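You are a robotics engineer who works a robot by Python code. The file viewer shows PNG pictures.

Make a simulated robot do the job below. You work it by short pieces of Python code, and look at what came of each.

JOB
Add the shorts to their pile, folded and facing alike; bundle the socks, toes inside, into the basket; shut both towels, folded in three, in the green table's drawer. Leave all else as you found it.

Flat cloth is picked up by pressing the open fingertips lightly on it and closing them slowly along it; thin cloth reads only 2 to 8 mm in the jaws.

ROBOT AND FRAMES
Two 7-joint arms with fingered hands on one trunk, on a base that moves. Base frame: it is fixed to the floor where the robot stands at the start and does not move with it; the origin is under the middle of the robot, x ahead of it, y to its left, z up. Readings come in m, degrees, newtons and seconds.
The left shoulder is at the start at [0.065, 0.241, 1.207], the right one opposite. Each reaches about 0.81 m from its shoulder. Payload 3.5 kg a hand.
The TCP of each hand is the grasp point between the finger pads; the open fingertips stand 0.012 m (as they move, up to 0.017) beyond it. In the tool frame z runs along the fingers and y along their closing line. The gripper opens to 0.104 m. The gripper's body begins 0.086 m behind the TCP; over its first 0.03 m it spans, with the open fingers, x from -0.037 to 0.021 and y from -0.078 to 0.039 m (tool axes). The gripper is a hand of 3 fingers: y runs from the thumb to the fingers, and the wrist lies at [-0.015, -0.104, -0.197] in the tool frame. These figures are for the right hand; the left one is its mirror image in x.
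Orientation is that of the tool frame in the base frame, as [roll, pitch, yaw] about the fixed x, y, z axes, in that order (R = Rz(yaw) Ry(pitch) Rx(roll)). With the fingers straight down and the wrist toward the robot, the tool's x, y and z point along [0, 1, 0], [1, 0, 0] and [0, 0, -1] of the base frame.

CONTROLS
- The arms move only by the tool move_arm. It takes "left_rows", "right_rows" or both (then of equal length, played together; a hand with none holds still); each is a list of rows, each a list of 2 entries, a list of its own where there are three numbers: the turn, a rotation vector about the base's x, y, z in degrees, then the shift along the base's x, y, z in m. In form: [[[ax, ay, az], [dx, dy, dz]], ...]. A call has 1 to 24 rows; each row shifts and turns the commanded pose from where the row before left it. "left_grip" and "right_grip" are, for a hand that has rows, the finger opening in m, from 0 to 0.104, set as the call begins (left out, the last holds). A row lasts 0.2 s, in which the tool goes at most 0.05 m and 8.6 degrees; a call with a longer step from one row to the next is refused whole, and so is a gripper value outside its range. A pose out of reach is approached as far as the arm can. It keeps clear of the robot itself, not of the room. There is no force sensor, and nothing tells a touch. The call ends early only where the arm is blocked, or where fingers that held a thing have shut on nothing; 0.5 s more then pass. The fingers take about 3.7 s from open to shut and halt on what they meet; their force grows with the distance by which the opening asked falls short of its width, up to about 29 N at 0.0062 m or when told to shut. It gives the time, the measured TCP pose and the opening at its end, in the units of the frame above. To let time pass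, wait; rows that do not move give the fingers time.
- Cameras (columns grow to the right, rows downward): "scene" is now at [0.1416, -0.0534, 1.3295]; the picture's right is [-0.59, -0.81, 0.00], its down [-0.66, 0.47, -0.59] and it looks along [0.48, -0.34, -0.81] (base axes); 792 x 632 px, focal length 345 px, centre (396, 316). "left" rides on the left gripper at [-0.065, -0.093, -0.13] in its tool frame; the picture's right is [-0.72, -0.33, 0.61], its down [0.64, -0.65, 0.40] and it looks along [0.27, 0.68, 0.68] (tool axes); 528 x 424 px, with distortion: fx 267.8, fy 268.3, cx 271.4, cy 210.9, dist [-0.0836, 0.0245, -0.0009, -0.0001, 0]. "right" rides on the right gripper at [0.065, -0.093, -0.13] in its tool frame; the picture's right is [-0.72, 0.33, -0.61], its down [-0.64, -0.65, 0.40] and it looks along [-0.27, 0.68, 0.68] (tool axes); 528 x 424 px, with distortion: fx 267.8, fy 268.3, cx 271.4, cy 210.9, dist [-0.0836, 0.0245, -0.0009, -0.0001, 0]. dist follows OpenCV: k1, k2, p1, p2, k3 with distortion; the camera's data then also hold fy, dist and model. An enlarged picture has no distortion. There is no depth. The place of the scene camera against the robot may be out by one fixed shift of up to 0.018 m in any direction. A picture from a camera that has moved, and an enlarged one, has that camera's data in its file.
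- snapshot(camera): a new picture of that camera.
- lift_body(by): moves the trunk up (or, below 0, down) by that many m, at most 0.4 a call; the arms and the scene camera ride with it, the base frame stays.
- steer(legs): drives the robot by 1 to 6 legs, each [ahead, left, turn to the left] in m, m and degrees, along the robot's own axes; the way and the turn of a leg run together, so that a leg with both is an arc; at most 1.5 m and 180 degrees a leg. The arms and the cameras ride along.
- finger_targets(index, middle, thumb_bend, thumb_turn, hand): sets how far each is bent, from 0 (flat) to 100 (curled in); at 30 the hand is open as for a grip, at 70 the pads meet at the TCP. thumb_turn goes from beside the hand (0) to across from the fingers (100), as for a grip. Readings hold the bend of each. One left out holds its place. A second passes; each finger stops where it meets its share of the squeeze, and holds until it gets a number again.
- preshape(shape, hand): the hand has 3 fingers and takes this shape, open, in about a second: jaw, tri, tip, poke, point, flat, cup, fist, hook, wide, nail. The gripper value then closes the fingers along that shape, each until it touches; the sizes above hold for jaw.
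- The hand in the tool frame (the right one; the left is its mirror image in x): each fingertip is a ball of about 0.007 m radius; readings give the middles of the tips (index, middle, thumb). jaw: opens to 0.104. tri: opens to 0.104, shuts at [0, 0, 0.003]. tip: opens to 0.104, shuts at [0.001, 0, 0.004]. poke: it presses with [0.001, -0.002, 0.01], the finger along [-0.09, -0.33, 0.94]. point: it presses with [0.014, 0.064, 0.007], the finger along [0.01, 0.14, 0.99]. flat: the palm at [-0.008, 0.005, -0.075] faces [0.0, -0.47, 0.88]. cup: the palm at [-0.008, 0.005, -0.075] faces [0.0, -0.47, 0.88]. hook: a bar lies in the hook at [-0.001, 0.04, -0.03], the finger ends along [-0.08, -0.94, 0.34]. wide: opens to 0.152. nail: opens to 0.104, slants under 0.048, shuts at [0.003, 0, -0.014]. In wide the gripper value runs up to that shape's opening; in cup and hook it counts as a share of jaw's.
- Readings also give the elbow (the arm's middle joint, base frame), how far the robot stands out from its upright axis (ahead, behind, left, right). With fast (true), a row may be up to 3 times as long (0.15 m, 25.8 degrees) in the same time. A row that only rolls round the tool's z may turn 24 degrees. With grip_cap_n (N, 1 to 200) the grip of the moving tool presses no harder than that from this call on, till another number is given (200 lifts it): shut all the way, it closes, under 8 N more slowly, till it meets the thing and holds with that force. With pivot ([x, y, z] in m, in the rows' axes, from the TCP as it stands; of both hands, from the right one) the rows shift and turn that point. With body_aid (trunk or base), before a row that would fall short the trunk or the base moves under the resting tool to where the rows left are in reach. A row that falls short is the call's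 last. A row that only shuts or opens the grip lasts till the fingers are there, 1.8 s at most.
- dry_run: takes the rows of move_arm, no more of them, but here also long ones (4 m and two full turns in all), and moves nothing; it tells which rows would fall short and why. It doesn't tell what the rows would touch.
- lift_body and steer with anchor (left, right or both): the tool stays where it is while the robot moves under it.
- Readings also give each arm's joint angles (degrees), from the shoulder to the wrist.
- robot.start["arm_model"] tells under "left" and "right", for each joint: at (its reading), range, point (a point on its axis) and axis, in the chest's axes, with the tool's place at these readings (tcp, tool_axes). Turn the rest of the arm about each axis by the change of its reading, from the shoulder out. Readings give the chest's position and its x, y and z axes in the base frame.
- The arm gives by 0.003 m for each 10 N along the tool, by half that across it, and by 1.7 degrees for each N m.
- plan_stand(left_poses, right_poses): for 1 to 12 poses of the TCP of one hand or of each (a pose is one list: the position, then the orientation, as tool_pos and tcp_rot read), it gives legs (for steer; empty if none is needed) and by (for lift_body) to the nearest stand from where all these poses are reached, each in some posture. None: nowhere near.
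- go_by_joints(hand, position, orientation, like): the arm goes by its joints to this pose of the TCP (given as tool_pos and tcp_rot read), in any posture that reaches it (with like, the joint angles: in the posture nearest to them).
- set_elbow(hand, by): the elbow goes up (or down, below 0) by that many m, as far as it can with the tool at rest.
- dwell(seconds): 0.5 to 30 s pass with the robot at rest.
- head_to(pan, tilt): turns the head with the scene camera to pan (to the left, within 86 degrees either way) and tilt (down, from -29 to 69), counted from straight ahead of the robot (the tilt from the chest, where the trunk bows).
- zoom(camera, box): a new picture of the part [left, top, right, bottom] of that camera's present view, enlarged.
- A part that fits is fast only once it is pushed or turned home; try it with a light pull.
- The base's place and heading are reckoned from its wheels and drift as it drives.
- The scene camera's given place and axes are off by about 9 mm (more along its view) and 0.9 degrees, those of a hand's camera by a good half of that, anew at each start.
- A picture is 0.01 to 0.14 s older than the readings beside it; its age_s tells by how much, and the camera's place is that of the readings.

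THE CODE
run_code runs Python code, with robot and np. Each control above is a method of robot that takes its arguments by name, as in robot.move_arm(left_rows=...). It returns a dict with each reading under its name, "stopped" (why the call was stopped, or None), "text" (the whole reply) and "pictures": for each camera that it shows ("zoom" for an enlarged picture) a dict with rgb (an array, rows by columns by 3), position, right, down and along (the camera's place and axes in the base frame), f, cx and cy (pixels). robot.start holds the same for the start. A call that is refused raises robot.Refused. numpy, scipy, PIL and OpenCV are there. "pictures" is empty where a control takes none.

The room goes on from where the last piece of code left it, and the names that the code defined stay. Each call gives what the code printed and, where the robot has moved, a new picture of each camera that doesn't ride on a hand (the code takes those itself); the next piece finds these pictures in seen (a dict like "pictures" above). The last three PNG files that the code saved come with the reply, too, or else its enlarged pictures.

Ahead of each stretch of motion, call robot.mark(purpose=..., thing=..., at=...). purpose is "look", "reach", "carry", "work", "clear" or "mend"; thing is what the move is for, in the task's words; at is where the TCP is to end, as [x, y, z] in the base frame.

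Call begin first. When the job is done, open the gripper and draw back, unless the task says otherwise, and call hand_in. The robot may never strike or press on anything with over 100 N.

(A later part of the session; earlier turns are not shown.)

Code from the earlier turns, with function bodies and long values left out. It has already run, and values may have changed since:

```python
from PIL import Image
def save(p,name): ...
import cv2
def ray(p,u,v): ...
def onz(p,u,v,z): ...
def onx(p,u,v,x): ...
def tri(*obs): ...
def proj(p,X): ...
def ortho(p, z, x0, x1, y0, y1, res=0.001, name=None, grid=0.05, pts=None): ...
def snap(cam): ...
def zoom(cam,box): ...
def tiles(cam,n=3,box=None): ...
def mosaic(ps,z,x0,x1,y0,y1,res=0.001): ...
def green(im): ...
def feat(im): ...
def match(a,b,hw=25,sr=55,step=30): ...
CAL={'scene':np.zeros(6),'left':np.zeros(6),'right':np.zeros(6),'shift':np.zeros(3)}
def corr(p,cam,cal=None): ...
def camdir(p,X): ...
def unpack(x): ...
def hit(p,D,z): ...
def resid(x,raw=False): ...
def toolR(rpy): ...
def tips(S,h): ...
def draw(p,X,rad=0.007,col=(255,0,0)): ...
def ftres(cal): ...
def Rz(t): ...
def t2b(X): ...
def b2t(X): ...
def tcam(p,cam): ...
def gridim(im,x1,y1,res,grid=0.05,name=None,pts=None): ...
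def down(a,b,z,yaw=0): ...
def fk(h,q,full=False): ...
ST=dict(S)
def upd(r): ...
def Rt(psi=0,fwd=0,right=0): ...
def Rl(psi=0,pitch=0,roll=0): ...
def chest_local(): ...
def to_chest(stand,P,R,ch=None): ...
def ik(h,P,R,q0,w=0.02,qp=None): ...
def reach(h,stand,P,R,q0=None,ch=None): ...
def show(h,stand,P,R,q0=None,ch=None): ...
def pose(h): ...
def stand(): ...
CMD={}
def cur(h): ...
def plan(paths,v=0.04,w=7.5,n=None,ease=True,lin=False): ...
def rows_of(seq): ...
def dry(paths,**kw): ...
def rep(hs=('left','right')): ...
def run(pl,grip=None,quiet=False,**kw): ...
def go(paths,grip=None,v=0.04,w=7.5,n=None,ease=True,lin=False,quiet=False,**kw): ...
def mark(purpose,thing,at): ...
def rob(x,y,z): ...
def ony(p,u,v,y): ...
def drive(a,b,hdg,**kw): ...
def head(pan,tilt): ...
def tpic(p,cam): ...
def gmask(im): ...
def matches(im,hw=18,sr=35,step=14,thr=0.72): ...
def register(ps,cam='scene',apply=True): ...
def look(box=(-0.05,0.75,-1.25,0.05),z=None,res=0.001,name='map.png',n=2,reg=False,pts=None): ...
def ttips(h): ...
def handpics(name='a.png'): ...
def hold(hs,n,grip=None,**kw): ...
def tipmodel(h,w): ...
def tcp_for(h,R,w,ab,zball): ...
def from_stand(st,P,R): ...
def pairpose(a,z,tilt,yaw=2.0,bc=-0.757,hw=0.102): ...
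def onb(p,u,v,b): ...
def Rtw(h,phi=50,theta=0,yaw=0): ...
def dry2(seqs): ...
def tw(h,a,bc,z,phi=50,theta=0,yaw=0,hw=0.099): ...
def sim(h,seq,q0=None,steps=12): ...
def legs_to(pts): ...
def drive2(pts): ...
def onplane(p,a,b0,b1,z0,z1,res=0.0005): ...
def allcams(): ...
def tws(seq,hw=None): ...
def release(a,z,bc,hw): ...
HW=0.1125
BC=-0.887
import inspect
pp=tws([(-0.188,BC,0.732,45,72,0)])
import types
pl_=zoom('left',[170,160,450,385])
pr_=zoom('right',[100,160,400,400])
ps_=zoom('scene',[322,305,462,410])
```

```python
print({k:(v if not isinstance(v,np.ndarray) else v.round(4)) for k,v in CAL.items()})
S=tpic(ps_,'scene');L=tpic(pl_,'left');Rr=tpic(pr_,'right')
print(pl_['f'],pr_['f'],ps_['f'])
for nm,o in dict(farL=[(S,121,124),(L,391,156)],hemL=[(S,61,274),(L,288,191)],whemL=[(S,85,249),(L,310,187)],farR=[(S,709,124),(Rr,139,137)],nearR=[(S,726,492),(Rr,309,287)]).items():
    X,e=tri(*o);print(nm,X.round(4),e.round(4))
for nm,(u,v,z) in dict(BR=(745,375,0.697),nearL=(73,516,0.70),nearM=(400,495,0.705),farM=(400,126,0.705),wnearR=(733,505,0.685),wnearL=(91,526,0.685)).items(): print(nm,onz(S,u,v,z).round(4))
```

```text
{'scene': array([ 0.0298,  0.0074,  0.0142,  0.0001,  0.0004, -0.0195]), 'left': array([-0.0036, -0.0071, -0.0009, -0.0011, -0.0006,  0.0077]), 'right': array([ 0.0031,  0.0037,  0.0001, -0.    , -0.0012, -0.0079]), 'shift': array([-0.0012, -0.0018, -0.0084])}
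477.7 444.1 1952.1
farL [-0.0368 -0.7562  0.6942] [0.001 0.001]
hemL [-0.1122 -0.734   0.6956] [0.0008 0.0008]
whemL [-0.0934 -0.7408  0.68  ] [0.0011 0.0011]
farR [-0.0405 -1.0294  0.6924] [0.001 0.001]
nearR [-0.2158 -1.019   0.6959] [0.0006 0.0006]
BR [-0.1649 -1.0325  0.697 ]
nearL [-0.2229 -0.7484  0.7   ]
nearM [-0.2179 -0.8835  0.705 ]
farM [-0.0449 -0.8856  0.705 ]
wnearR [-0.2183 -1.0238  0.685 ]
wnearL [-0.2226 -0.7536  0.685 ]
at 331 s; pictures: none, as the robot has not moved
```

```python
def band(im):
    g=im.astype(np.float32).mean(2);return cv2.GaussianBlur(g,(0,0),1.2)/(cv2.GaussianBlur(g,(0,0),6)+1e-3)-1
def sweep(A,B,a,b,zs,r=0.016,res=0.0005):
    sc=[]
    for z in zs:
        ia=band(mosaic(A,z,a-r-0.006,a+r+0.006,b-r-0.006,b+r+0.006,res));ib=band(mosaic(B,z,a-r-0.012,a+r+0.012,b-r-0.012,b+r+0.012,res))
        k=int(0.006/res);ia=ia[k:-k,k:-k];ib=ib[k+6:-k-6,k+6:-k-6]
        m=cv2.matchTemplate(ib,ia,cv2.TM_CCOEFF_NORMED);j=np.unravel_index(m.argmax(),m.shape);c=(np.array(m.shape)-1)/2
        sc.append((m.max(),np.linalg.norm(np.array(j)-c),z))
    good=[s for s in sc if s[0]>0.8*max(x[0] for x in sc)]
    return min(good,key=lambda s:s[1]+0.0)
SS=[tpic(zoom('scene',[322,305,462,410]),'scene')]
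LL=[tpic(x,'left') for x in tiles('left',2,(180,180,528,424))]
RR=[tpic(x,'right') for x in tiles('right',2,(0,180,380,424))]
zs=np.arange(0.68,0.73,0.001)
for nm,B,bs in(('L',LL,(-0.775,-0.80,-0.83,-0.86)),('R',RR,(-1.0,-0.975,-0.945,-0.915))):
    for a in(-0.07,-0.10,-0.13,-0.16,-0.195):
        print(nm,a,['%.3f (%.2f %.1f)'%(s[2],s[0],s[1]) for s in [sweep(SS,B,a,b,zs) for b in bs]])
```

```text
L -0.07 ['0.696 (0.61 3.6)', '0.694 (0.84 3.6)', '0.692 (0.77 3.2)', '0.692 (0.84 3.2)']
L -0.1 ['0.699 (0.56 4.0)', '0.699 (0.42 4.0)', '0.699 (0.49 4.0)', '0.700 (0.68 4.0)']
L -0.13 ['0.699 (0.80 4.1)', '0.700 (0.83 3.6)', '0.700 (0.92 3.6)', '0.700 (0.90 3.6)']
L -0.16 ['0.703 (0.42 2.2)', '0.699 (0.87 4.1)', '0.700 (0.90 3.6)', '0.699 (0.89 4.1)']
L -0.195 ['0.697 (0.29 4.5)', '0.697 (0.80 4.2)', '0.700 (0.75 3.6)', '0.702 (0.29 3.6)']
R -0.07 ['0.694 (0.78 1.0)', '0.695 (0.86 1.1)', '0.696 (0.89 1.0)', '0.696 (0.85 1.0)']
R -0.1 ['0.701 (0.83 1.8)', '0.700 (0.79 1.6)', '0.700 (0.85 1.5)', '0.700 (0.82 1.5)']
R -0.13 ['0.701 (0.84 1.0)', '0.700 (0.91 1.1)', '0.700 (0.80 1.0)', '0.700 (0.85 1.0)']
R -0.16 ['0.703 (0.29 1.4)', '0.703 (0.82 1.5)', '0.701 (0.91 1.0)', '0.702 (0.88 1.0)']
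R -0.195 ['0.710 (0.57 2.2)', '0.704 (0.71 1.5)', '0.703 (0.84 1.0)', '0.704 (0.85 1.0)']
at 331 s; pictures: 767_zoom.png, 768_zoom.png, 769_zoom.png
```

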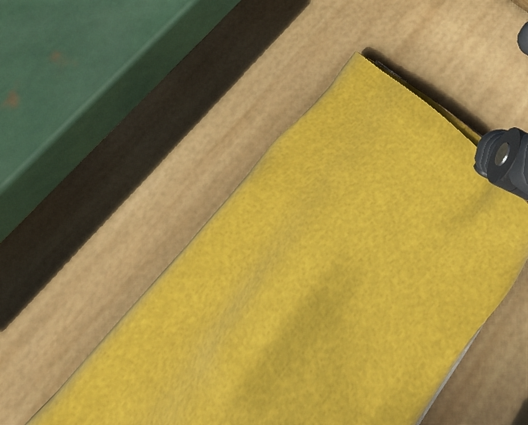

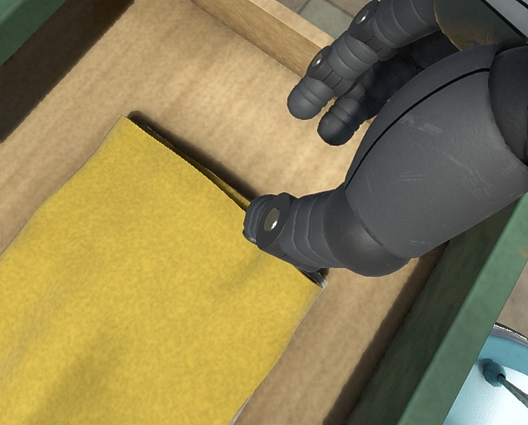

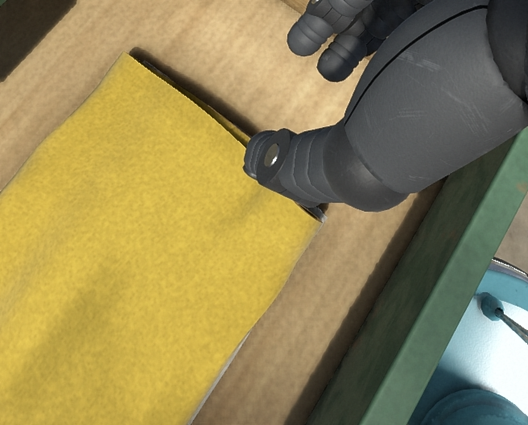

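```python
import linecache
print(tcp_for.__code__.co_filename, release.__code__.co_filename)
pre=tcp_for.__code__.co_filename[:5]
ks=[k for k in linecache.cache if k.startswith(pre)]
print(len(ks),ks[:3])
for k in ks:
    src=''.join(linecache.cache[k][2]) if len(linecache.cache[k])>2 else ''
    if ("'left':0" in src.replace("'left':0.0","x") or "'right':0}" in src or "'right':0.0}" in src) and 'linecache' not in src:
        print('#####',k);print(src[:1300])
```

```text
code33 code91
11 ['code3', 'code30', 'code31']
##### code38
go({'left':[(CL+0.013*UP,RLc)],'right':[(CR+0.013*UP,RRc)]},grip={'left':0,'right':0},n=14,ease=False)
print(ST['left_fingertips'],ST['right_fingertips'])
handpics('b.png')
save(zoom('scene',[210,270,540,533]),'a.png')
at 331 s; pictures: none, as the robot has not moved
```

```python
print(ST['left_fingertips'],ST['right_fingertips'])
HP=0.10
WO={'left':0.044,'right':0.036}
TH={'left':-0.217,'right':-0.212}
BB={'left':BC+HP,'right':BC-HP}
RP={'left':Rt(0,7),'right':Rt(0,7)}
def pinchpose(h,w,ta,zb,R):
    T=tipmodel(h,w)@R.T
    return np.array([ta-T[2,0],BB[h],zb+0.007-T[2,2]])
P0={h:pinchpose(h,WO[h],TH[h],0.6915,RP[h]) for h in BB}
for h in BB: print(h,P0[h].round(4),(P0[h]+tipmodel(h,WO[h])@RP[h].T-[0,0,0.007]).round(4))
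sg={'left':1,'right':-1}
paths={h:[(P0[h]+[0.005,sg[h]*0.02,0.085],Rt(-sg[h]*12,10,-sg[h]*8)),(P0[h]+[0,0,0.022],RP[h])] for h in BB}
dry(paths,v=0.03,w=7)
full={h:paths[h]+[(P0[h],RP[h]),(np.array([-0.17,BB[h],0.80]),Rt(0,5)),(np.array([-0.05,BB[h],0.84]),Rt(0,0)),(np.array([-0.165,BB[h],0.725]),Rt(0,18))] for h in BB}
dry(full)
for h in BB:
    q=None
    for P,R in full[h]: q=show(h,stand(),P,R,q)
print([ (j['range']) for j in robot.start['arm_model']['right']['joints']] if 'joints' in robot.start['arm_model']['right'] else robot.start['arm_model']['right'].keys())
```

```text
[[-0.0062, 0.0245, 0.004], [0.0109, 0.0245, 0.0044], [-0.0005, -0.0256, 0.0021]] [[0.0055, 0.0239, 0.0033], [-0.0113, 0.0247, 0.0042], [0.0, -0.0248, 0.0032]]
left [-0.1886 -0.787   0.7053] [[-0.1593 -0.793   0.6979]
 [-0.1593 -0.776   0.6979]
 [-0.217  -0.787   0.6915]]
right [-0.1876 -0.987   0.7048] [[-0.1623 -0.981   0.6969]
 [-0.1623 -0.998   0.6969]
 [-0.212  -0.987   0.6915]]
dry 18 rows: every row is in reach
dry 29 rows: every row is in reach
  left [-0.18 -0.77  0.79] q [  1.  22. -43.  85. -21. -29.  57.] err 0.000 0.0 elb [ 0.05  0.33 -0.29] wr [ 0.25  0.18 -0.4 ] ext 0.466
  left [-0.19 -0.79  0.73] q [ -3.  -6. -18.  64. -46. -24.  52.] err 0.000 0.0 elb [ 0.03  0.2  -0.3 ] wr [ 0.25  0.11 -0.45] ext 0.522
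  left [-0.19 -0.79  0.71] q [ -1. -14.  -2.  55. -58. -13.  48.] err 0.000 0.0 elb [ 0.04  0.17 -0.29] wr [ 0.25  0.11 -0.47] ext 0.542
  left [-0.17 -0.79  0.8 ] q [ -6.  -6. -17.  84. -27. -40.  29.] err 0.000 0.0 elb [ 0.02  0.2  -0.3 ] wr [ 0.27  0.11 -0.37] ext 0.469
  left [-0.05 -0.79  0.84] q [ 20.  -5. -18.  66. -14. -50.  25.] err 0.000 0.0 elb [ 0.15  0.2  -0.27] wr [ 0.41  0.11 -0.32] ext 0.518
  left [-0.16 -0.79  0.72] q [  0. -22.  19.  53. -26.   8.  -3.] err 0.015 1.3 elb [ 0.05  0.14 -0.28] wr [ 0.24  0.13 -0.48] ext 0.545
  right [-0.18 -1.01  0.79] q [  2.  23. -44.  85. -21. -29.  58.] err 0.000 0.0 elb [ 0.05 -0.34 -0.29] wr [ 0.25 -0.18 -0.4 ] ext 0.467
  right [-0.19 -0.99  0.73] q [ -3.  -5. -19.  64. -45. -24.  52.] err 0.000 0.0 elb [ 0.03 -0.21 -0.3 ] wr [ 0.25 -0.12 -0.45] ext 0.523
  right [-0.19 -0.99  0.7 ] q [ -1. -14.  -1.  54. -56. -13.  46.] err 0.000 0.0 elb [ 0.05 -0.17 -0.29] wr [ 0.25 -0.12 -0.47] ext 0.542
  right [-0.17 -0.99  0.8 ] q [ -6.  -5. -17.  85. -26. -40.  28.] err 0.000 0.0 elb [ 0.02 -0.2  -0.3 ] wr [ 0.27 -0.12 -0.37] ext 0.468
  right [-0.05 -0.99  0.84] q [ 20.  -5. -18.  66. -14. -50.  25.] err 0.000 0.0 elb [ 0.15 -0.2  -0.27] wr [ 0.41 -0.12 -0.32] ext 0.518
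  right [-0.16 -0.99  0.72] q [  0. -22.  18.  53. -28.   8.  -1.] err 0.010 0.9 elb [ 0.05 -0.14 -0.28] wr [ 0.24 -0.12 -0.48] ext 0.545
dict_keys(['at', 'range', 'point', 'axis', 'slides', 'tcp', 'tool_axes'])
at 331 s; pictures: scene
```

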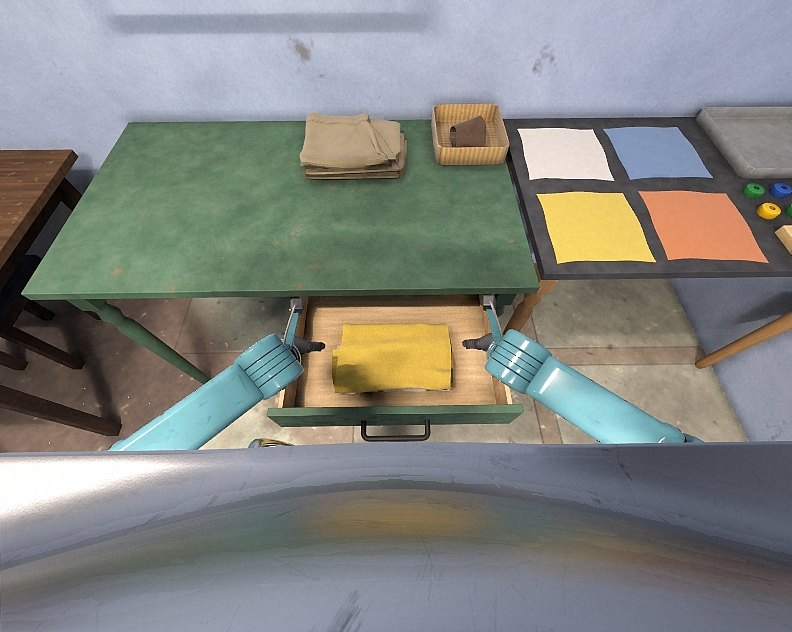

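```python
print(robot.start['arm_model']['right']['range'])
print(ST['text'] if 'text' in ST else ST.keys())
for dz in(0.08,0.12,0.16):
    print(dz);h='right';q=None
    for P,R in full[h][1:]+[(np.array([-0.31,-0.98,0.75]),Rt(0,0)),(np.array([0.0,-0.98,0.75]),Rt(0,25))]: q=show(h,stand(),P+[0,0,dz],R,q)
```

```text
[[-66.0, 170.0], [-23.0, 147.0], [-147.0, 147.0], [2.0, 144.0], [-164.0, 164.0], [-115.0, 115.0], [-172.0, 172.0]]
time: 0.0
left_tool_pos: [0.4722, -0.0261, 1.1312]
left_tcp_rot: [-180.0, 0.0, 90.0]
left_grip_width: 0.1036
left_shape: jaw
left_bend: [30.0, 30.0, 30.0, 97.0]
left_fingertips: [[-0.0053, 0.058, 0.0037], [0.0112, 0.0587, 0.004], [-0.0002, -0.059, 0.0009]]
left_joint angles: [109.4, 9.8, -79.9, 101.4, 66.9, -99.8, 87.5]
left_elbow: [0.359, 0.264, 1.276]
right_tool_pos: [0.2851, -0.3671, 0.8608]
right_tcp_rot: [-180.0, 0.0, 90.1]
right_grip_width: 0.1036
right_shape: jaw
right_bend: [30.0, 30.0, 30.0, 97.0]
right_fingertips: [[0.0063, 0.0581, 0.0034], [-0.0112, 0.0588, 0.0043], [0.0006, -0.0591, 0.0026]]
right_joint angles: [-45.4, 42.2, 29.3, 143.7, 35.0, -59.4, 22.3]
right_elbow: [-0.09, -0.454, 1.057]
trunk travel left (down, up): [-0.304, 0.45]
robot x, y, heading: [-0.0021, -0.0017, -0.1]
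stands out: [0.55, 0.24, 0.32, 0.53]
chest position: [0.0448, -0.0, 1.2097]
chest axes: [[0.9922, 0.0, -0.1244], [0.0, 1.0, 0.0], [0.1244, 0.0, 0.9922]]
head pan, tilt: [-35.9, 54.0]
0.08
  right [-0.19 -0.99  0.81] q [  3.  16. -47.  89. -27. -52.  63.] err 0.000 0.0 elb [ 0.06 -0.3  -0.29] wr [ 0.25 -0.12 -0.37] ext 0.454
  right [-0.19 -0.99  0.78] q [ -5.   4. -30.  83. -32. -40.  49.] err 0.000 0.0 elb [ 0.02 -0.25 -0.3 ] wr [ 0.25 -0.12 -0.39] ext 0.473
  right [-0.17 -0.99  0.88] q [ -4.   5. -29. 103. -21. -60.  34.] err 0.000 0.0 elb [ 0.03 -0.25 -0.3 ] wr [ 0.27 -0.12 -0.29] ext 0.406
  right [-0.05 -0.99  0.92] q [ 21.   1. -25.  84.  -7. -67.  27.] err 0.000 0.0 elb [ 0.15 -0.23 -0.27] wr [ 0.41 -0.12 -0.24] ext 0.471
  right [-0.16 -0.99  0.8 ] q [-11.  -9. -12.  82. -46. -21.  40.] err 0.000 0.0 elb [-0.01 -0.18 -0.3 ] wr [ 0.24 -0.12 -0.4 ] ext 0.475
  right [-0.31 -0.98  0.83] q [-29.  -2. -24. 109. -32. -48.  31.] err 0.000 0.0 elb [-0.1  -0.22 -0.28] wr [ 0.15 -0.11 -0.34] ext 0.385
  right [ 0.   -0.98  0.83] q [ 20. -19.   9.  48. -80.  -7.  61.] err 0.000 0.0 elb [ 0.14 -0.15 -0.26] wr [ 0.39 -0.11 -0.39] ext 0.553
0.12
  right [-0.19 -0.99  0.85] q [  4.  19. -49.  99. -23. -59.  61.] err 0.000 0.0 elb [ 0.06 -0.32 -0.29] wr [ 0.25 -0.12 -0.33] ext 0.421
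  right [-0.19 -0.99  0.82] q [ -5.   8. -33.  94. -28. -49.  47.] err 0.000 0.0 elb [ 0.02 -0.27 -0.3 ] wr [ 0.25 -0.12 -0.35] ext 0.439
  right [-0.17 -0.99  0.92] q [ -2.   7. -31. 111. -18. -68.  34.] err 0.000 0.0 elb [ 0.04 -0.26 -0.3 ] wr [ 0.27 -0.12 -0.25] ext 0.377
  right [-0.05 -0.99  0.96] q [ 23.   2. -26.  90.  -5. -75.  27.] err 0.000 0.0 elb [ 0.16 -0.24 -0.27] wr [ 0.4  -0.12 -0.2 ] ext 0.450
  right [-0.16 -0.99  0.84] q [-12.  -3. -21.  93. -40. -32.  41.] err 0.000 0.0 elb [-0.02 -0.22 -0.3 ] wr [ 0.24 -0.12 -0.36] ext 0.441
  right [-0.31 -0.98  0.87] q [-28.   2. -29. 118. -31. -57.  32.] err 0.000 0.0 elb [-0.1  -0.24 -0.28] wr [ 0.15 -0.11 -0.3 ] ext 0.349
  right [ 0.   -0.98  0.87] q [ 15. -14.  -5.  63. -44. -19.  35.] err 0.000 0.0 elb [ 0.12 -0.17 -0.28] wr [ 0.39 -0.11 -0.35] ext 0.525
0.16
  right [-0.19 -0.99  0.89] q [  6.  22. -50. 108. -20. -67.  59.] err 0.000 0.0 elb [ 0.07 -0.33 -0.29] wr [ 0.25 -0.12 -0.29] ext 0.390
  right [-0.19 -0.99  0.86] q [ -4.  11. -36. 103. -24. -58.  45.] err 0.000 0.0 elb [ 0.02 -0.28 -0.3 ] wr [ 0.25 -0.12 -0.31] ext 0.407
  right [-0.17 -0.99  0.96] q [  1.   8. -32. 118. -16. -77.  33.] err 0.000 0.0 elb [ 0.05 -0.27 -0.3 ] wr [ 0.27 -0.12 -0.21] ext 0.350
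  right [-0.05 -0.99  1.  ] q [ 26.   3. -27.  95.  -3. -83.  28.] err 0.000 0.0 elb [ 0.18 -0.24 -0.26] wr [ 0.4  -0.12 -0.16] ext 0.433
  right [-0.16 -0.99  0.88] q [-11.   2. -26. 103. -36. -42.  40.] err 0.000 0.0 elb [-0.01 -0.24 -0.3 ] wr [ 0.24 -0.12 -0.32] ext 0.408
  right [-0.31 -0.98  0.91] q [-27.   5. -33. 126. -30. -67.  32.] err 0.000 0.0 elb [-0.09 -0.25 -0.28] wr [ 0.15 -0.11 -0.26] ext 0.316
  right [ 0.   -0.98  0.91] q [ 14.  -8. -15.  74. -34. -30.  34.] err 0.000 0.0 elb [ 0.12 -0.19 -0.28] wr [ 0.38 -0.11 -0.31] ext 0.498
at 331 s; pictures: none, as the robot has not moved
```

```python
paths={h:[(P0[h]+[0,0,0.03+0.12],RP[h])] for h in BB}
if dry(paths,v=0.03,w=8):
    mark('mend','towels',P0['right']+[0,0,0.03])
    go(paths,grip=WO,v=0.03,w=8)
    r=upd(robot.lift_body(by=-0.12));CMD.clear();print(r['stopped'])
    rep();print(ttips('left').round(4),ttips('right').round(4),ST['chest position'],ST['chest axes'])
    handpics('hp.png')
```

```text
dry 13 rows: every row is in reach
left t=334.0 P [-0.188  -0.7869  0.8551] w 0.0427 bend [53.0, 53.0, 55.0, 100.0] q [ 27  29 -80 101 -15 -69  86] err [ 0.6  0.1 -0.2] 0.2
right t=334.0 P [-0.1867 -0.9862  0.8553] w 0.0360 bend [56.0, 56.0, 56.0, 100.0] q [ 29  30 -82 101 -14 -69  87] err [0.9 0.8 0.5] 0.2
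None
left t=336.0 P [-0.1885 -0.787   0.7358] w 0.0427 bend [53.0, 53.0, 55.0, 100.0] q [ -1  15 -42 104 -27 -59  53]
right t=336.0 P [-0.1873 -0.9868  0.7357] w 0.0364 bend [56.0, 56.0, 56.0, 100.0] q [  0  17 -43 104 -26 -59  55]
[[-0.1592 -0.7928  0.7353]
 [-0.1594 -0.7759  0.7348]
 [-0.218  -0.7867  0.729 ]] [[-0.1621 -0.9811  0.7352]
 [-0.1622 -0.9981  0.7352]
 [-0.2126 -0.9867  0.7306]] [0.0126, -0.5086, 1.2505] [[0.9891, 0.1129, -0.0943], [-0.1134, 0.9936, 0.0], [0.0937, 0.0107, 0.9955]]
at 336 s; pictures: scene, hp.png
```

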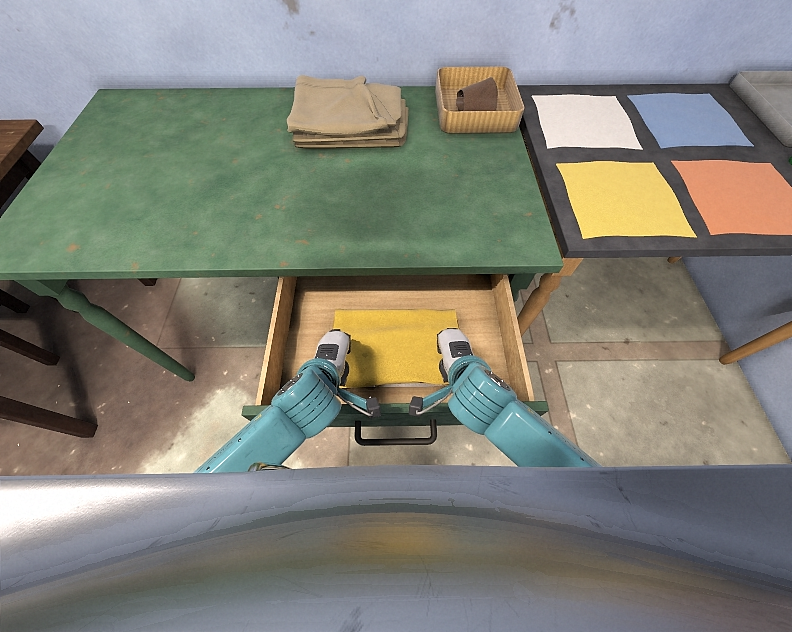

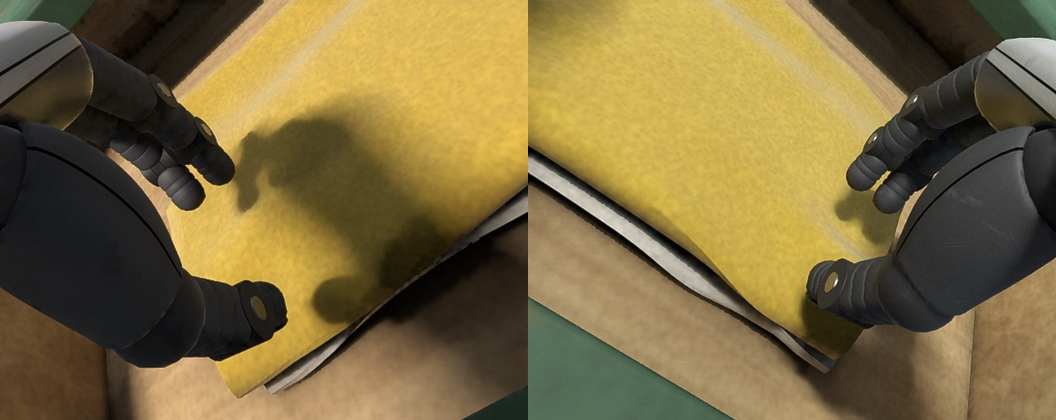

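```python
l_=snap('left');r_=snap('right');L=tpic(l_,'left');Rr=tpic(r_,'right')
SS2=[tpic(zoom('scene',[322,295,472,415]),'scene')]
zs=np.arange(0.685,0.72,0.0005)
for nm,A,B,bs in(('L-oldS',SS,[L],(-0.79,-0.81,-0.83)),('R-oldS',SS,[Rr],(-0.985,-0.965,-0.945)),('L-oldL',LL,[L],(-0.79,-0.81,-0.83)),('R-oldR',RR,[Rr],(-0.985,-0.965,-0.945)),('L-R',[L],[Rr],(-0.87,-0.887,-0.90))):
    for a in(-0.14,-0.16,-0.18,-0.20):
        print(nm,a,['%.4f (%.2f %.1f)'%(s[2],s[0],s[1]) for s in [sweep(A,B,a,b,zs,r=0.011) for b in bs]])
ims=[]
for h,p,q in(('left',l_,L),('right',r_,Rr)):
    im=np.array(p['rgb']).astype(np.uint8).copy()
    for X in (P0[h]+tipmodel(h,WO[h])@RP[h].T-[0,0,0.005]):
        u,v=proj(q,X);cv2.circle(im,(int(u),int(v)),4,(255,0,0),1)
    for X in ttips(h):
        u,v=proj(q,X);cv2.circle(im,(int(u),int(v)),3,(0,255,0),1)
    ims.append(im)
Image.fromarray(np.hstack(ims)).resize((1584,636)).save('hp.png')
```

```text
L-oldS -0.14 ['0.7050 (0.20 0.0)', '0.7035 (0.41 2.0)', '0.7030 (0.31 2.0)']
L-oldS -0.16 ['0.7190 (0.31 1.4)', '0.7045 (0.37 1.0)', '0.7040 (0.38 2.0)']
L-oldS -0.18 ['0.7075 (0.39 1.4)', '0.7045 (0.32 1.0)', '0.7045 (0.62 2.0)']
L-oldS -0.2 ['0.6900 (0.27 6.7)', '0.7100 (0.25 4.5)', '0.7030 (0.54 2.2)']
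R-oldS -0.14 ['0.6885 (0.19 6.3)', '0.7015 (0.90 2.8)', '0.7015 (0.89 2.8)']
R-oldS -0.16 ['0.6900 (0.19 6.0)', '0.7025 (0.85 2.8)', '0.7020 (0.90 2.8)']
R-oldS -0.18 ['0.6880 (0.18 5.7)', '0.7035 (0.84 2.8)', '0.7020 (0.92 2.8)']
R-oldS -0.2 ['0.6860 (0.54 4.0)', '0.7020 (0.91 2.8)', '0.7035 (0.89 2.2)']
L-oldL -0.14 ['0.7160 (0.13 5.0)', '0.6945 (0.41 0.0)', '0.7020 (0.27 3.2)']
L-oldL -0.16 ['0.7145 (0.41 4.5)', '0.7040 (0.40 3.2)', '0.7040 (0.27 3.2)']
L-oldL -0.18 ['0.7040 (0.18 5.0)', '0.7035 (0.30 3.6)', '0.7045 (0.55 3.2)']
L-oldL -0.2 ['0.7135 (0.29 6.7)', '0.7125 (0.34 2.2)', '0.7025 (0.53 3.6)']
R-oldR -0.14 ['0.6865 (0.23 2.2)', '0.7020 (0.91 4.5)', '0.7025 (0.76 4.1)']
R-oldR -0.16 ['0.6900 (0.24 6.1)', '0.7020 (0.80 4.2)', '0.7030 (0.87 4.1)']
R-oldR -0.18 ['0.6875 (0.19 0.0)', '0.7030 (0.70 4.2)', '0.7030 (0.90 4.1)']
R-oldR -0.2 ['0.6850 (0.24 6.1)', '0.7020 (0.90 4.2)', '0.7025 (0.81 4.2)']
L-R -0.14 ['0.7020 (0.95 0.0)', '0.7020 (0.93 0.0)', '0.7020 (0.92 0.0)']
L-R -0.16 ['0.7025 (0.89 0.0)', '0.7025 (0.93 0.0)', '0.7025 (0.93 0.0)']
L-R -0.18 ['0.7035 (0.90 0.0)', '0.7030 (0.93 0.0)', '0.7030 (0.93 0.0)']
L-R -0.2 ['0.7040 (0.89 1.0)', '0.7040 (0.91 0.0)', '0.7040 (0.89 0.0)']
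at 336 s; pictures: hp.png
```

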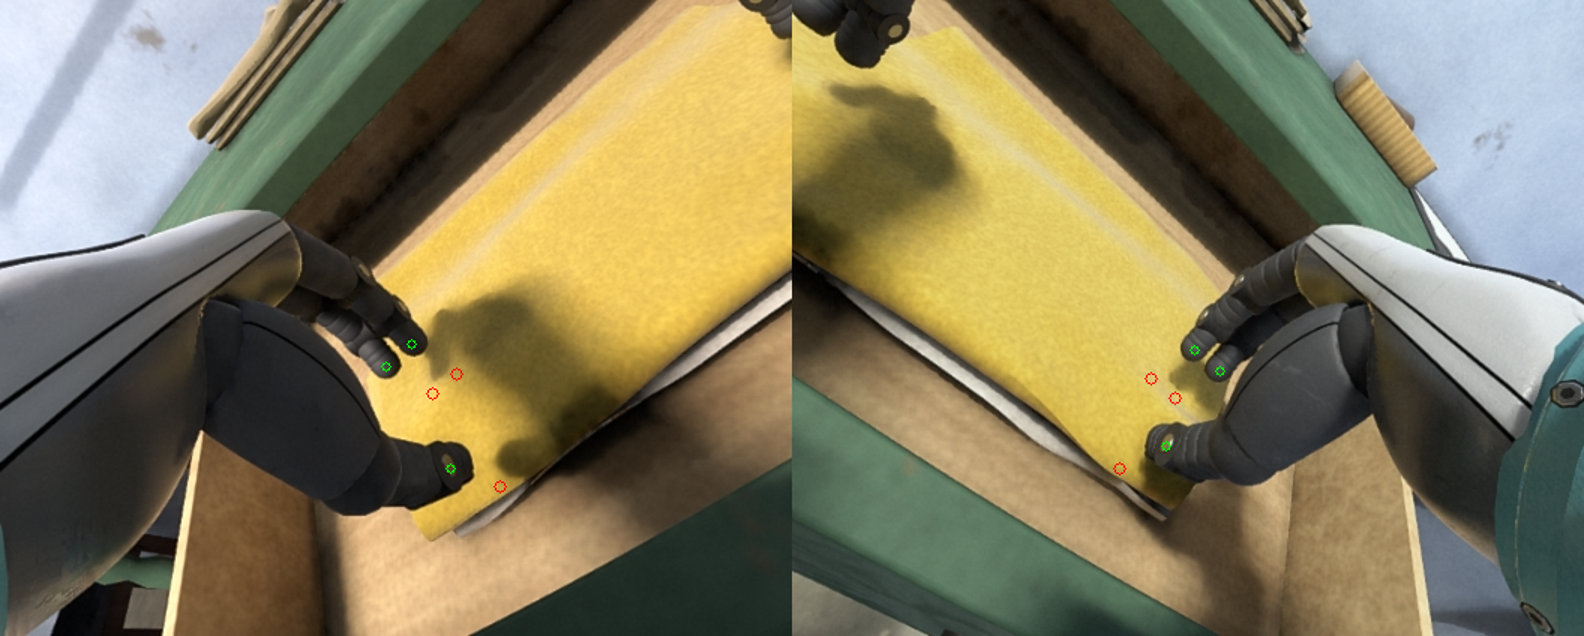

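```python
PA={h:P0[h]+[0,0,0.002] for h in BB}
mark('mend','towels',PA['right'])
go({h:[(PA[h],RP[h])] for h in BB},v=0.008)
print(ttips('left').round(4),ttips('right').round(4))
a1=np.hstack([snap('left')['rgb'],snap('right')['rgb']])
PB={h:PA[h]-RP[h][:,1]*(WO[h]/2-0.005) for h in BB}
pl=plan({h:[(PB[h],RP[h])] for h in BB},n=7,ease=False)
for h in pl: pl[h]+= [pl[h][-1]]*3
run(pl,grip={'left':0,'right':0})
print(ttips('left').round(4),ttips('right').round(4))
a2=np.hstack([snap('left')['rgb'],snap('right')['rgb']])
Image.fromarray(np.vstack([a1,a2]).astype(np.uint8)).save('hp.png')
handpics('hz.png')
```

```text
left t=337.2 P [-0.1882 -0.7871  0.7072] w 0.0427 bend [53.0, 53.0, 55.0, 100.0] q [ -1  14 -42  97 -29 -54  56] err [ 0.4 -0.1 -0.1] 0.1
right t=337.2 P [-0.1875 -0.9868  0.707 ] w 0.0364 bend [56.0, 56.0, 56.0, 100.0] q [  0  15 -43  97 -29 -54  58] err [0.1 0.2 0.2] 0.1
[[-0.1589 -0.7928  0.7067]
 [-0.1591 -0.7759  0.7062]
 [-0.2177 -0.7867  0.7004]] [[-0.1623 -0.9812  0.7065]
 [-0.1624 -0.9982  0.7065]
 [-0.2128 -0.9866  0.7019]]
left t=339.7 P [-0.205  -0.7883  0.7053] w 0.0000 bend [69.0, 71.0, 69.0, 100.0] q [ -3  14 -42  99 -31 -54  57] err [ 0.5 -1.3  0.1] 0.2
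right t=339.7 P [-0.2001 -0.9872  0.7054] w 0.0000 bend [69.0, 71.0, 69.0, 100.0] q [ -2  16 -43  98 -30 -54  58] err [ 0.4 -0.2  0.2] 0.2
[[-0.201  -0.7924  0.7024]
 [-0.2023 -0.7771  0.7025]
 [-0.2157 -0.7874  0.7012]] [[-0.1953 -0.9811  0.7016]
 [-0.1971 -0.9951  0.7017]
 [-0.2109 -0.9865  0.7002]]
at 340 s; pictures: scene, hp.png, hz.png
```

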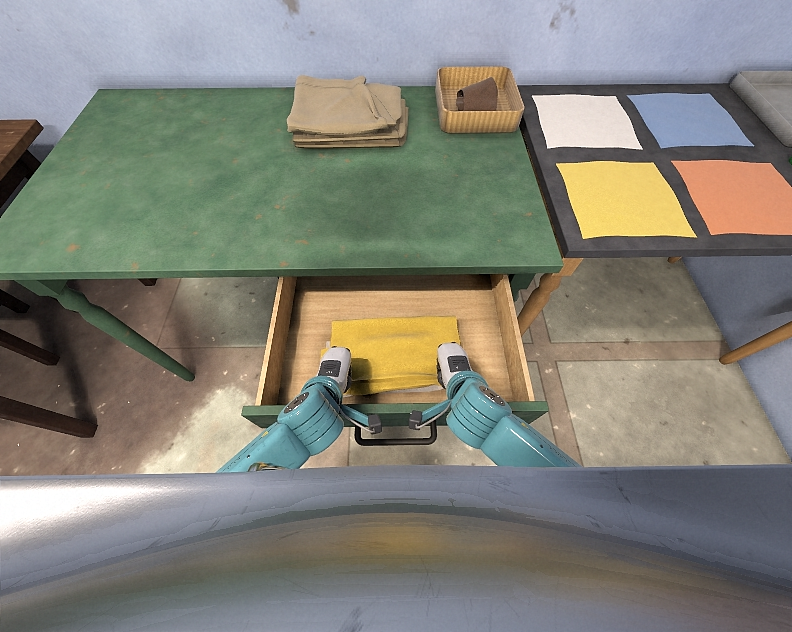

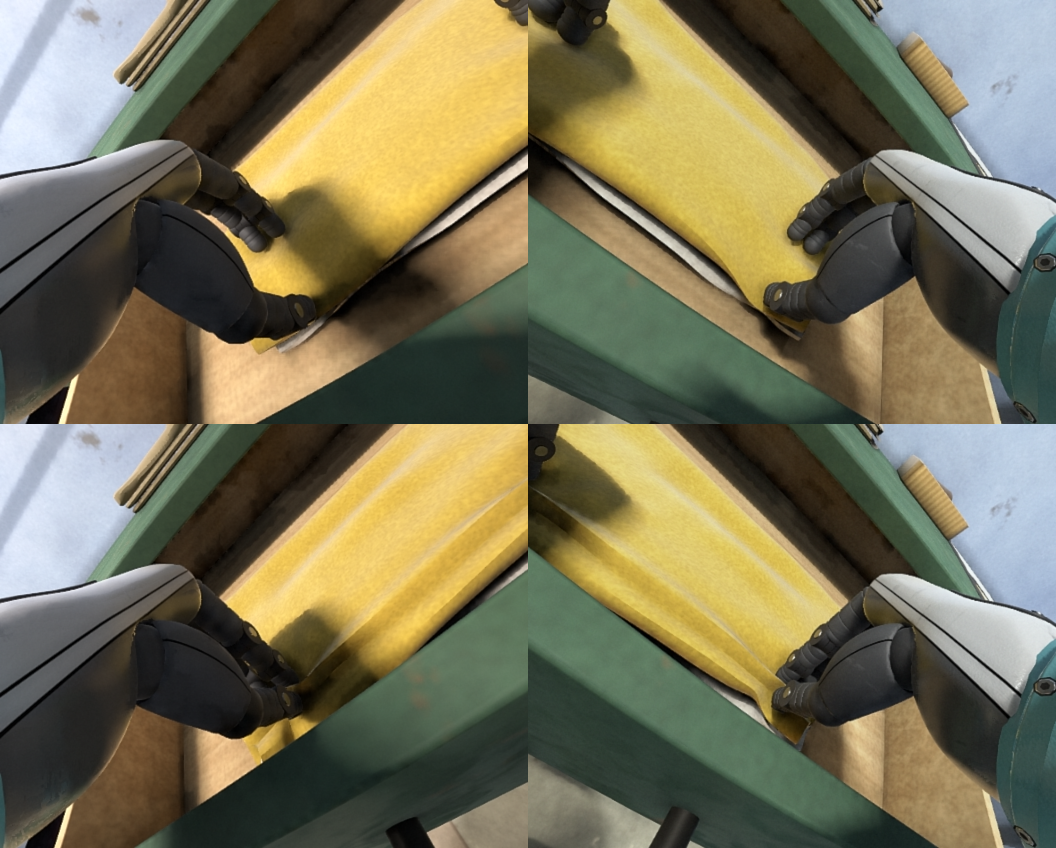

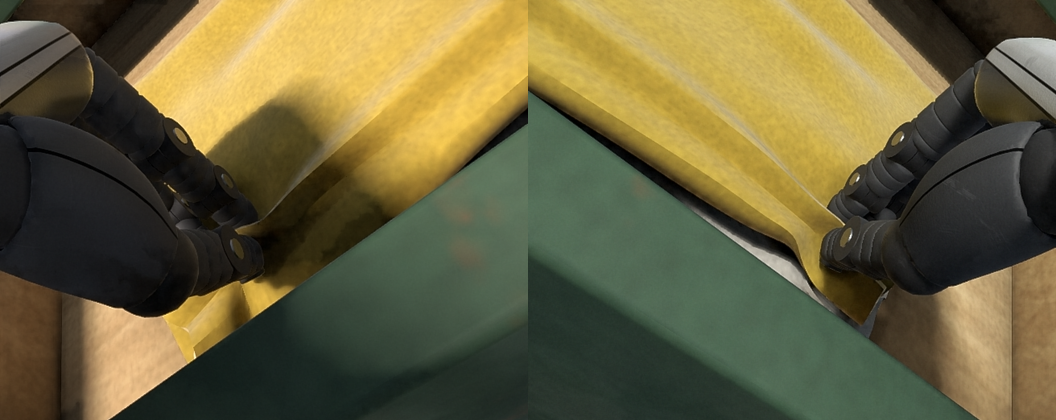

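```python
pp={h:[(np.array([-0.185,BB[h],0.75]),Rt(0,6))] for h in BB}
mark('mend','towels',pp['right'][-1][0])
go(pp,v=0.012)
handpics('hz.png')
save(zoom('scene',[300,290,490,420]),'z.png')
```

```text
left t=341.5 P [-0.1848 -0.7875  0.7491] w 0.0000 bend [69.0, 72.0, 69.0, 100.0] q [  0  15 -41 106 -25 -62  51] err [ 0.2 -0.5 -0.9] 0.3
right t=341.5 P [-0.1842 -0.9866  0.7499] w 0.0000 bend [69.0, 71.0, 69.0, 100.0] q [  1  16 -42 107 -23 -62  51] err [ 0.8  0.4 -0.1] 0.0
at 342 s; pictures: scene, hz.png, z.png
```

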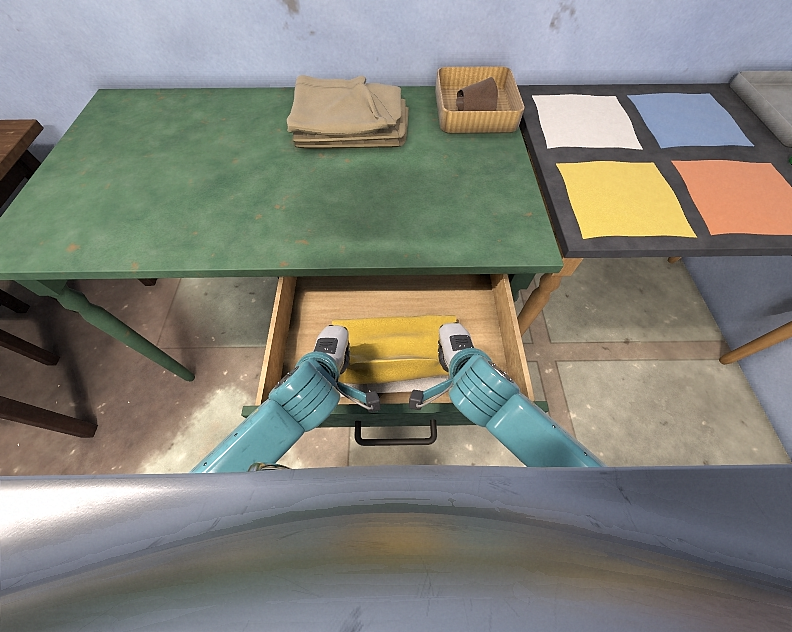

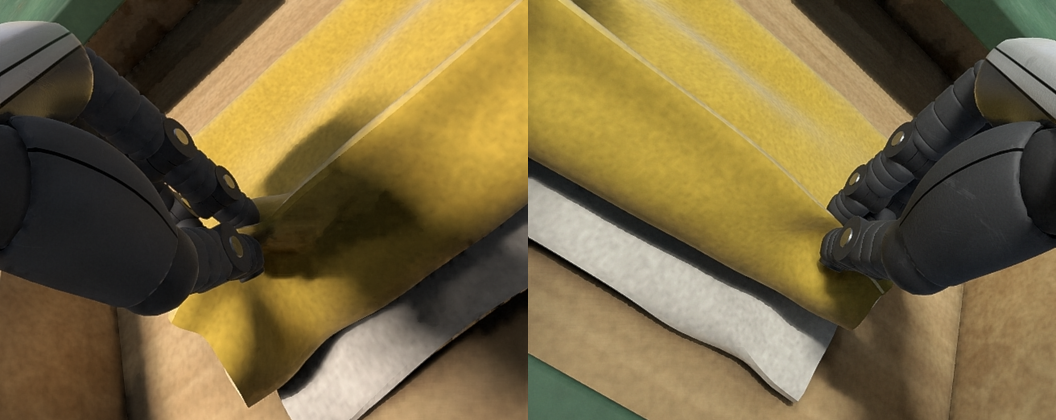

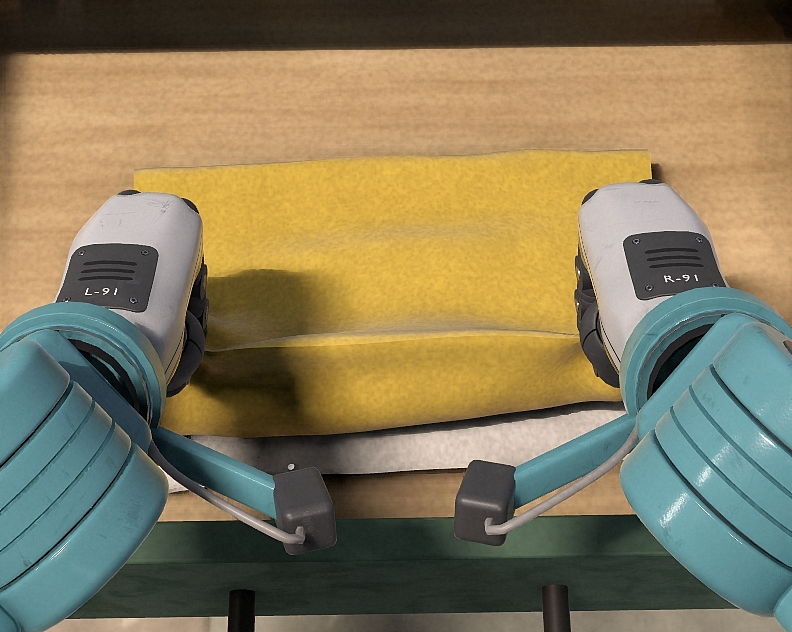

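```python
pp={h:[(np.array([-0.15,BB[h],0.80]),Rt(0,4)),(np.array([-0.10,BB[h],0.835]),Rt(0,0))] for h in BB}
if dry(pp):
    mark('mend','towels',pp['right'][-1][0])
    go(pp,v=0.016)
    l_=snap('left');r_=snap('right')
    Image.fromarray(np.hstack([l_['rgb'],r_['rgb']]).astype(np.uint8)).resize((1584,636)).save('hp.png')
    s_=zoom('scene',[300,260,490,420]);save(s_,'z.png')
```

```text
dry 5 rows: every row is in reach
left t=343.8 P [-0.0999 -0.7876  0.8344] w 0.0000 bend [69.0, 72.0, 69.0, 100.0] q [ 21  13 -39 106  -4 -81  41] err [ 0.1 -0.6 -0.6] 0.2
right t=343.8 P [-0.0995 -0.9863  0.8347] w 0.0000 bend [69.0, 71.0, 69.0, 100.0] q [ 19  12 -36 106  -5 -81  38] err [ 0.5  0.7 -0.3] 0.1
at 345 s; pictures: scene, hp.png, z.png
```

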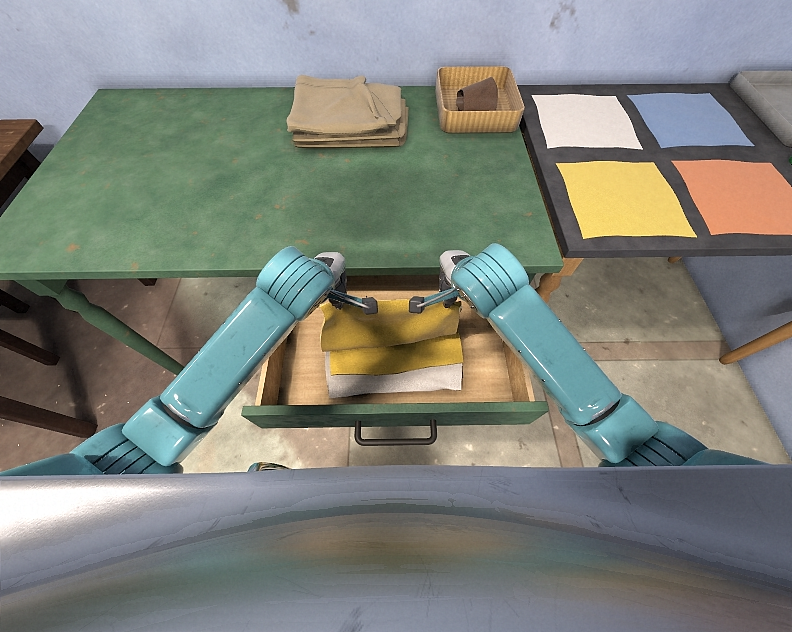

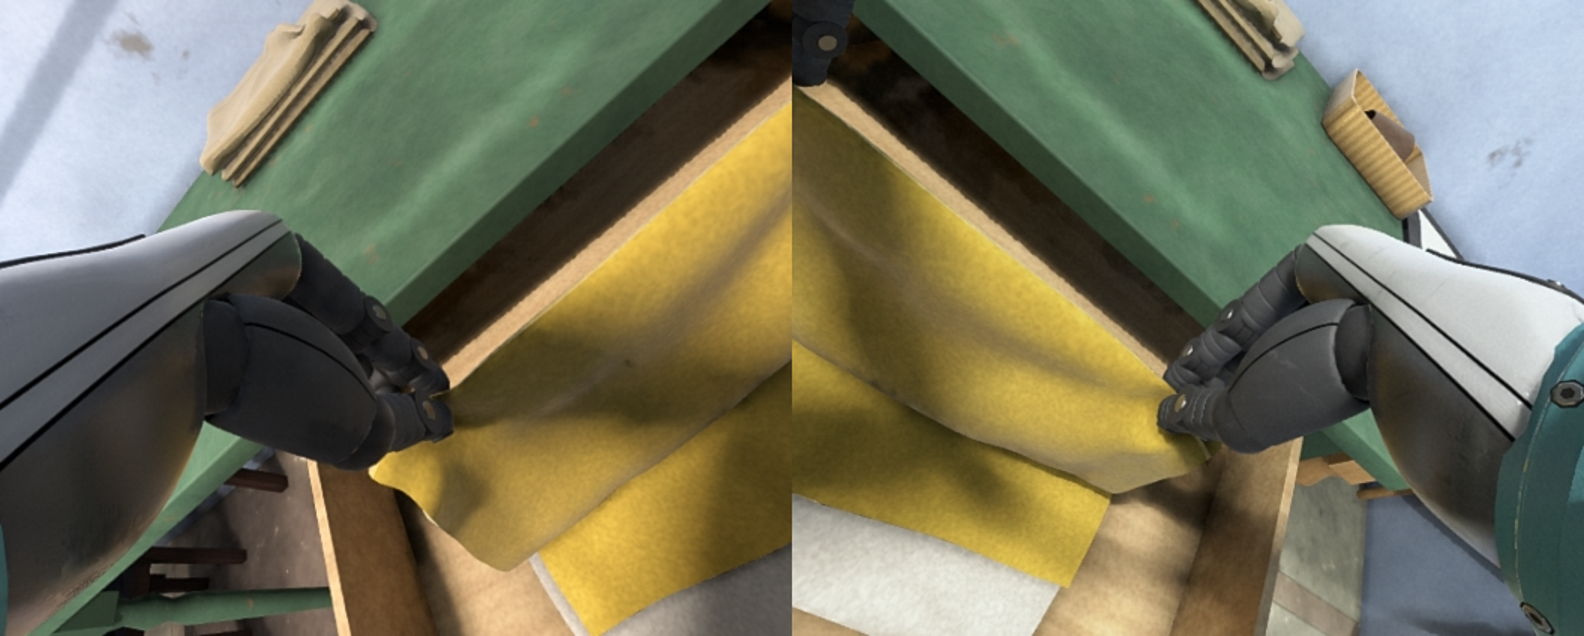

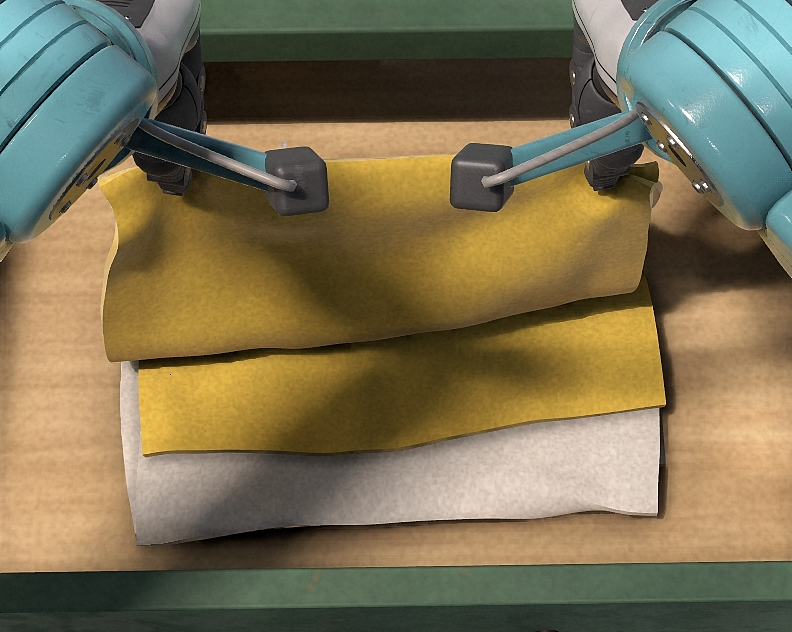

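```python
S=tpic(s_,'scene');L=tpic(l_,'left');Rr=tpic(r_,'right')
for nm,o in dict(hemL=[(S,109,361),(L,505/1.5,571/1.5)],hemR=[(S,638,291),(Rr,(1115-792)/1.5,493/1.5)],BR=[(S,665,405),(Rr,(1070-792)/1.5,586/1.5)],BL=[(S,143,454),(L,597/1.5,636/1.5)],topL=[(S,100,182),(L,371/1.5,474/1.5)]).items():
    X,e=tri(*o);print(nm,X.round(4),e.round(4))
# hem curve: intersect rays of the scene hem with the hem seen by the hand cameras
def curve(A,ptsA,B,ptsB):
    ptsB=np.array(ptsB,float);t=np.linspace(0,len(ptsB)-1,300);C=np.stack([np.interp(t,np.arange(len(ptsB)),ptsB[:,k]) for k in(0,1)],1)
    for u,v in ptsA:
        zs=np.arange(0.68,0.80,0.0005);X=np.array([onz(A,u,v,z) for z in zs]);uv=proj(B,X)
        d=np.linalg.norm(uv[:,None]-C[None],axis=2).min(1);print((u,v),X[d.argmin()].round(4),d.min().round(1))
curve(S,[(200,354),(300,347),(400,337)],L,np.array([(505,571),(540,548),(600,500),(680,437),(790,362)])/1.5)
curve(S,[(400,337),(500,317),(580,300)],Rr,np.array([(0,342),(90,392),(170,435),(250,463),(323,493)])/1.5)
for u,v in((143,454),(300,452),(400,448),(500,428),(600,412),(665,405)): print('B',onz(S,u,v,0.693).round(4))
for u,v in((137,543),(400,524),(657,515)): print('white',onz(S,u,v,0.685).round(4))
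pr_=zoom('right',[230,230,330,340]);save(pr_,'zr.png')
```

```text
hemL [-0.1504 -0.7401  0.7209] [0.0021 0.0021]
hemR [-0.116  -1.0194  0.7218] [0.001 0.001]
BR [-0.168  -1.0333  0.689 ] [0.0006 0.0006]
BL [-0.1927 -0.7582  0.6928] [0.0005 0.0005]
topL [-0.1149 -0.7558  0.8367] [0.0001 0.0001]
(200, 354) [-0.1417 -0.786   0.705 ] 0.1
(300, 347) [-0.1347 -0.8384  0.6965] 0.4
(400, 337) [-0.1341 -0.8923  0.706 ] 0.4
(400, 337) [-0.136  -0.8922  0.71  ] 0.0
(500, 317) [-0.1302 -0.9449  0.7205] 0.4
(580, 300) [-0.12   -0.9881  0.7185] 0.1
B [-0.1925 -0.7578  0.693 ]
B [-0.1929 -0.8393  0.693 ]
B [-0.1916 -0.8913  0.693 ]
B [-0.1814 -0.9439  0.693 ]
B [-0.1734 -0.9971  0.693 ]
B [-0.1701 -1.0319  0.693 ]
white [-0.2371 -0.7568  0.685 ]
white [-0.2295 -0.8906  0.685 ]
white [-0.2271 -1.0226  0.685 ]
at 345 s; pictures: zr.png
```

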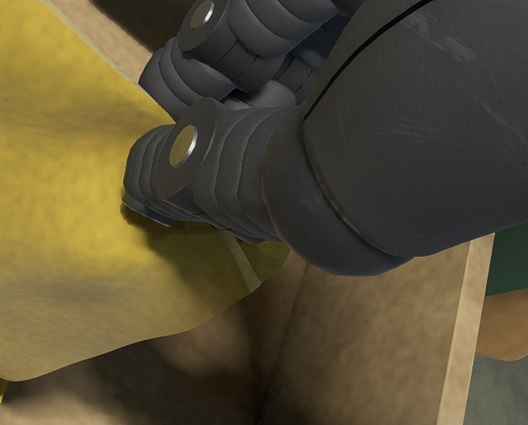

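```python
pp={'left':[(np.array([-0.075,BB['left'],0.847]),Rt(0,6)),(np.array([-0.04,BB['left'],0.845]),Rt(0,12))],
    'right':[(np.array([-0.073,BB['right'],0.836]),Rt(0,6)),(np.array([-0.038,BB['right'],0.828]),Rt(0,12))]}
if dry(pp):
    mark('mend','towels',pp['right'][-1][0])
    go(pp,v=0.012,w=3)
    l_=snap('left');r_=snap('right')
    Image.fromarray(np.hstack([l_['rgb'],r_['rgb']]).astype(np.uint8)).resize((1584,636)).save('hp.png')
    s_=zoom('scene',[300,260,490,420]);save(s_,'z.png')
```

```text
dry 3 rows: every row is in reach
left t=346.6 P [-0.0401 -0.788   0.8436] w 0.0000 bend [69.0, 72.0, 70.0, 100.0] q [ 23  12 -39  99 -12 -67  44] err [-0.1 -1.  -1.4] 0.3
right t=346.6 P [-0.0374 -0.987   0.8272] w 0.0000 bend [68.0, 71.0, 69.0, 100.0] q [ 23  12 -39  96 -12 -64  45] err [ 0.6  0.  -0.8] 0.1
at 347 s; pictures: scene, hp.png, z.png
```

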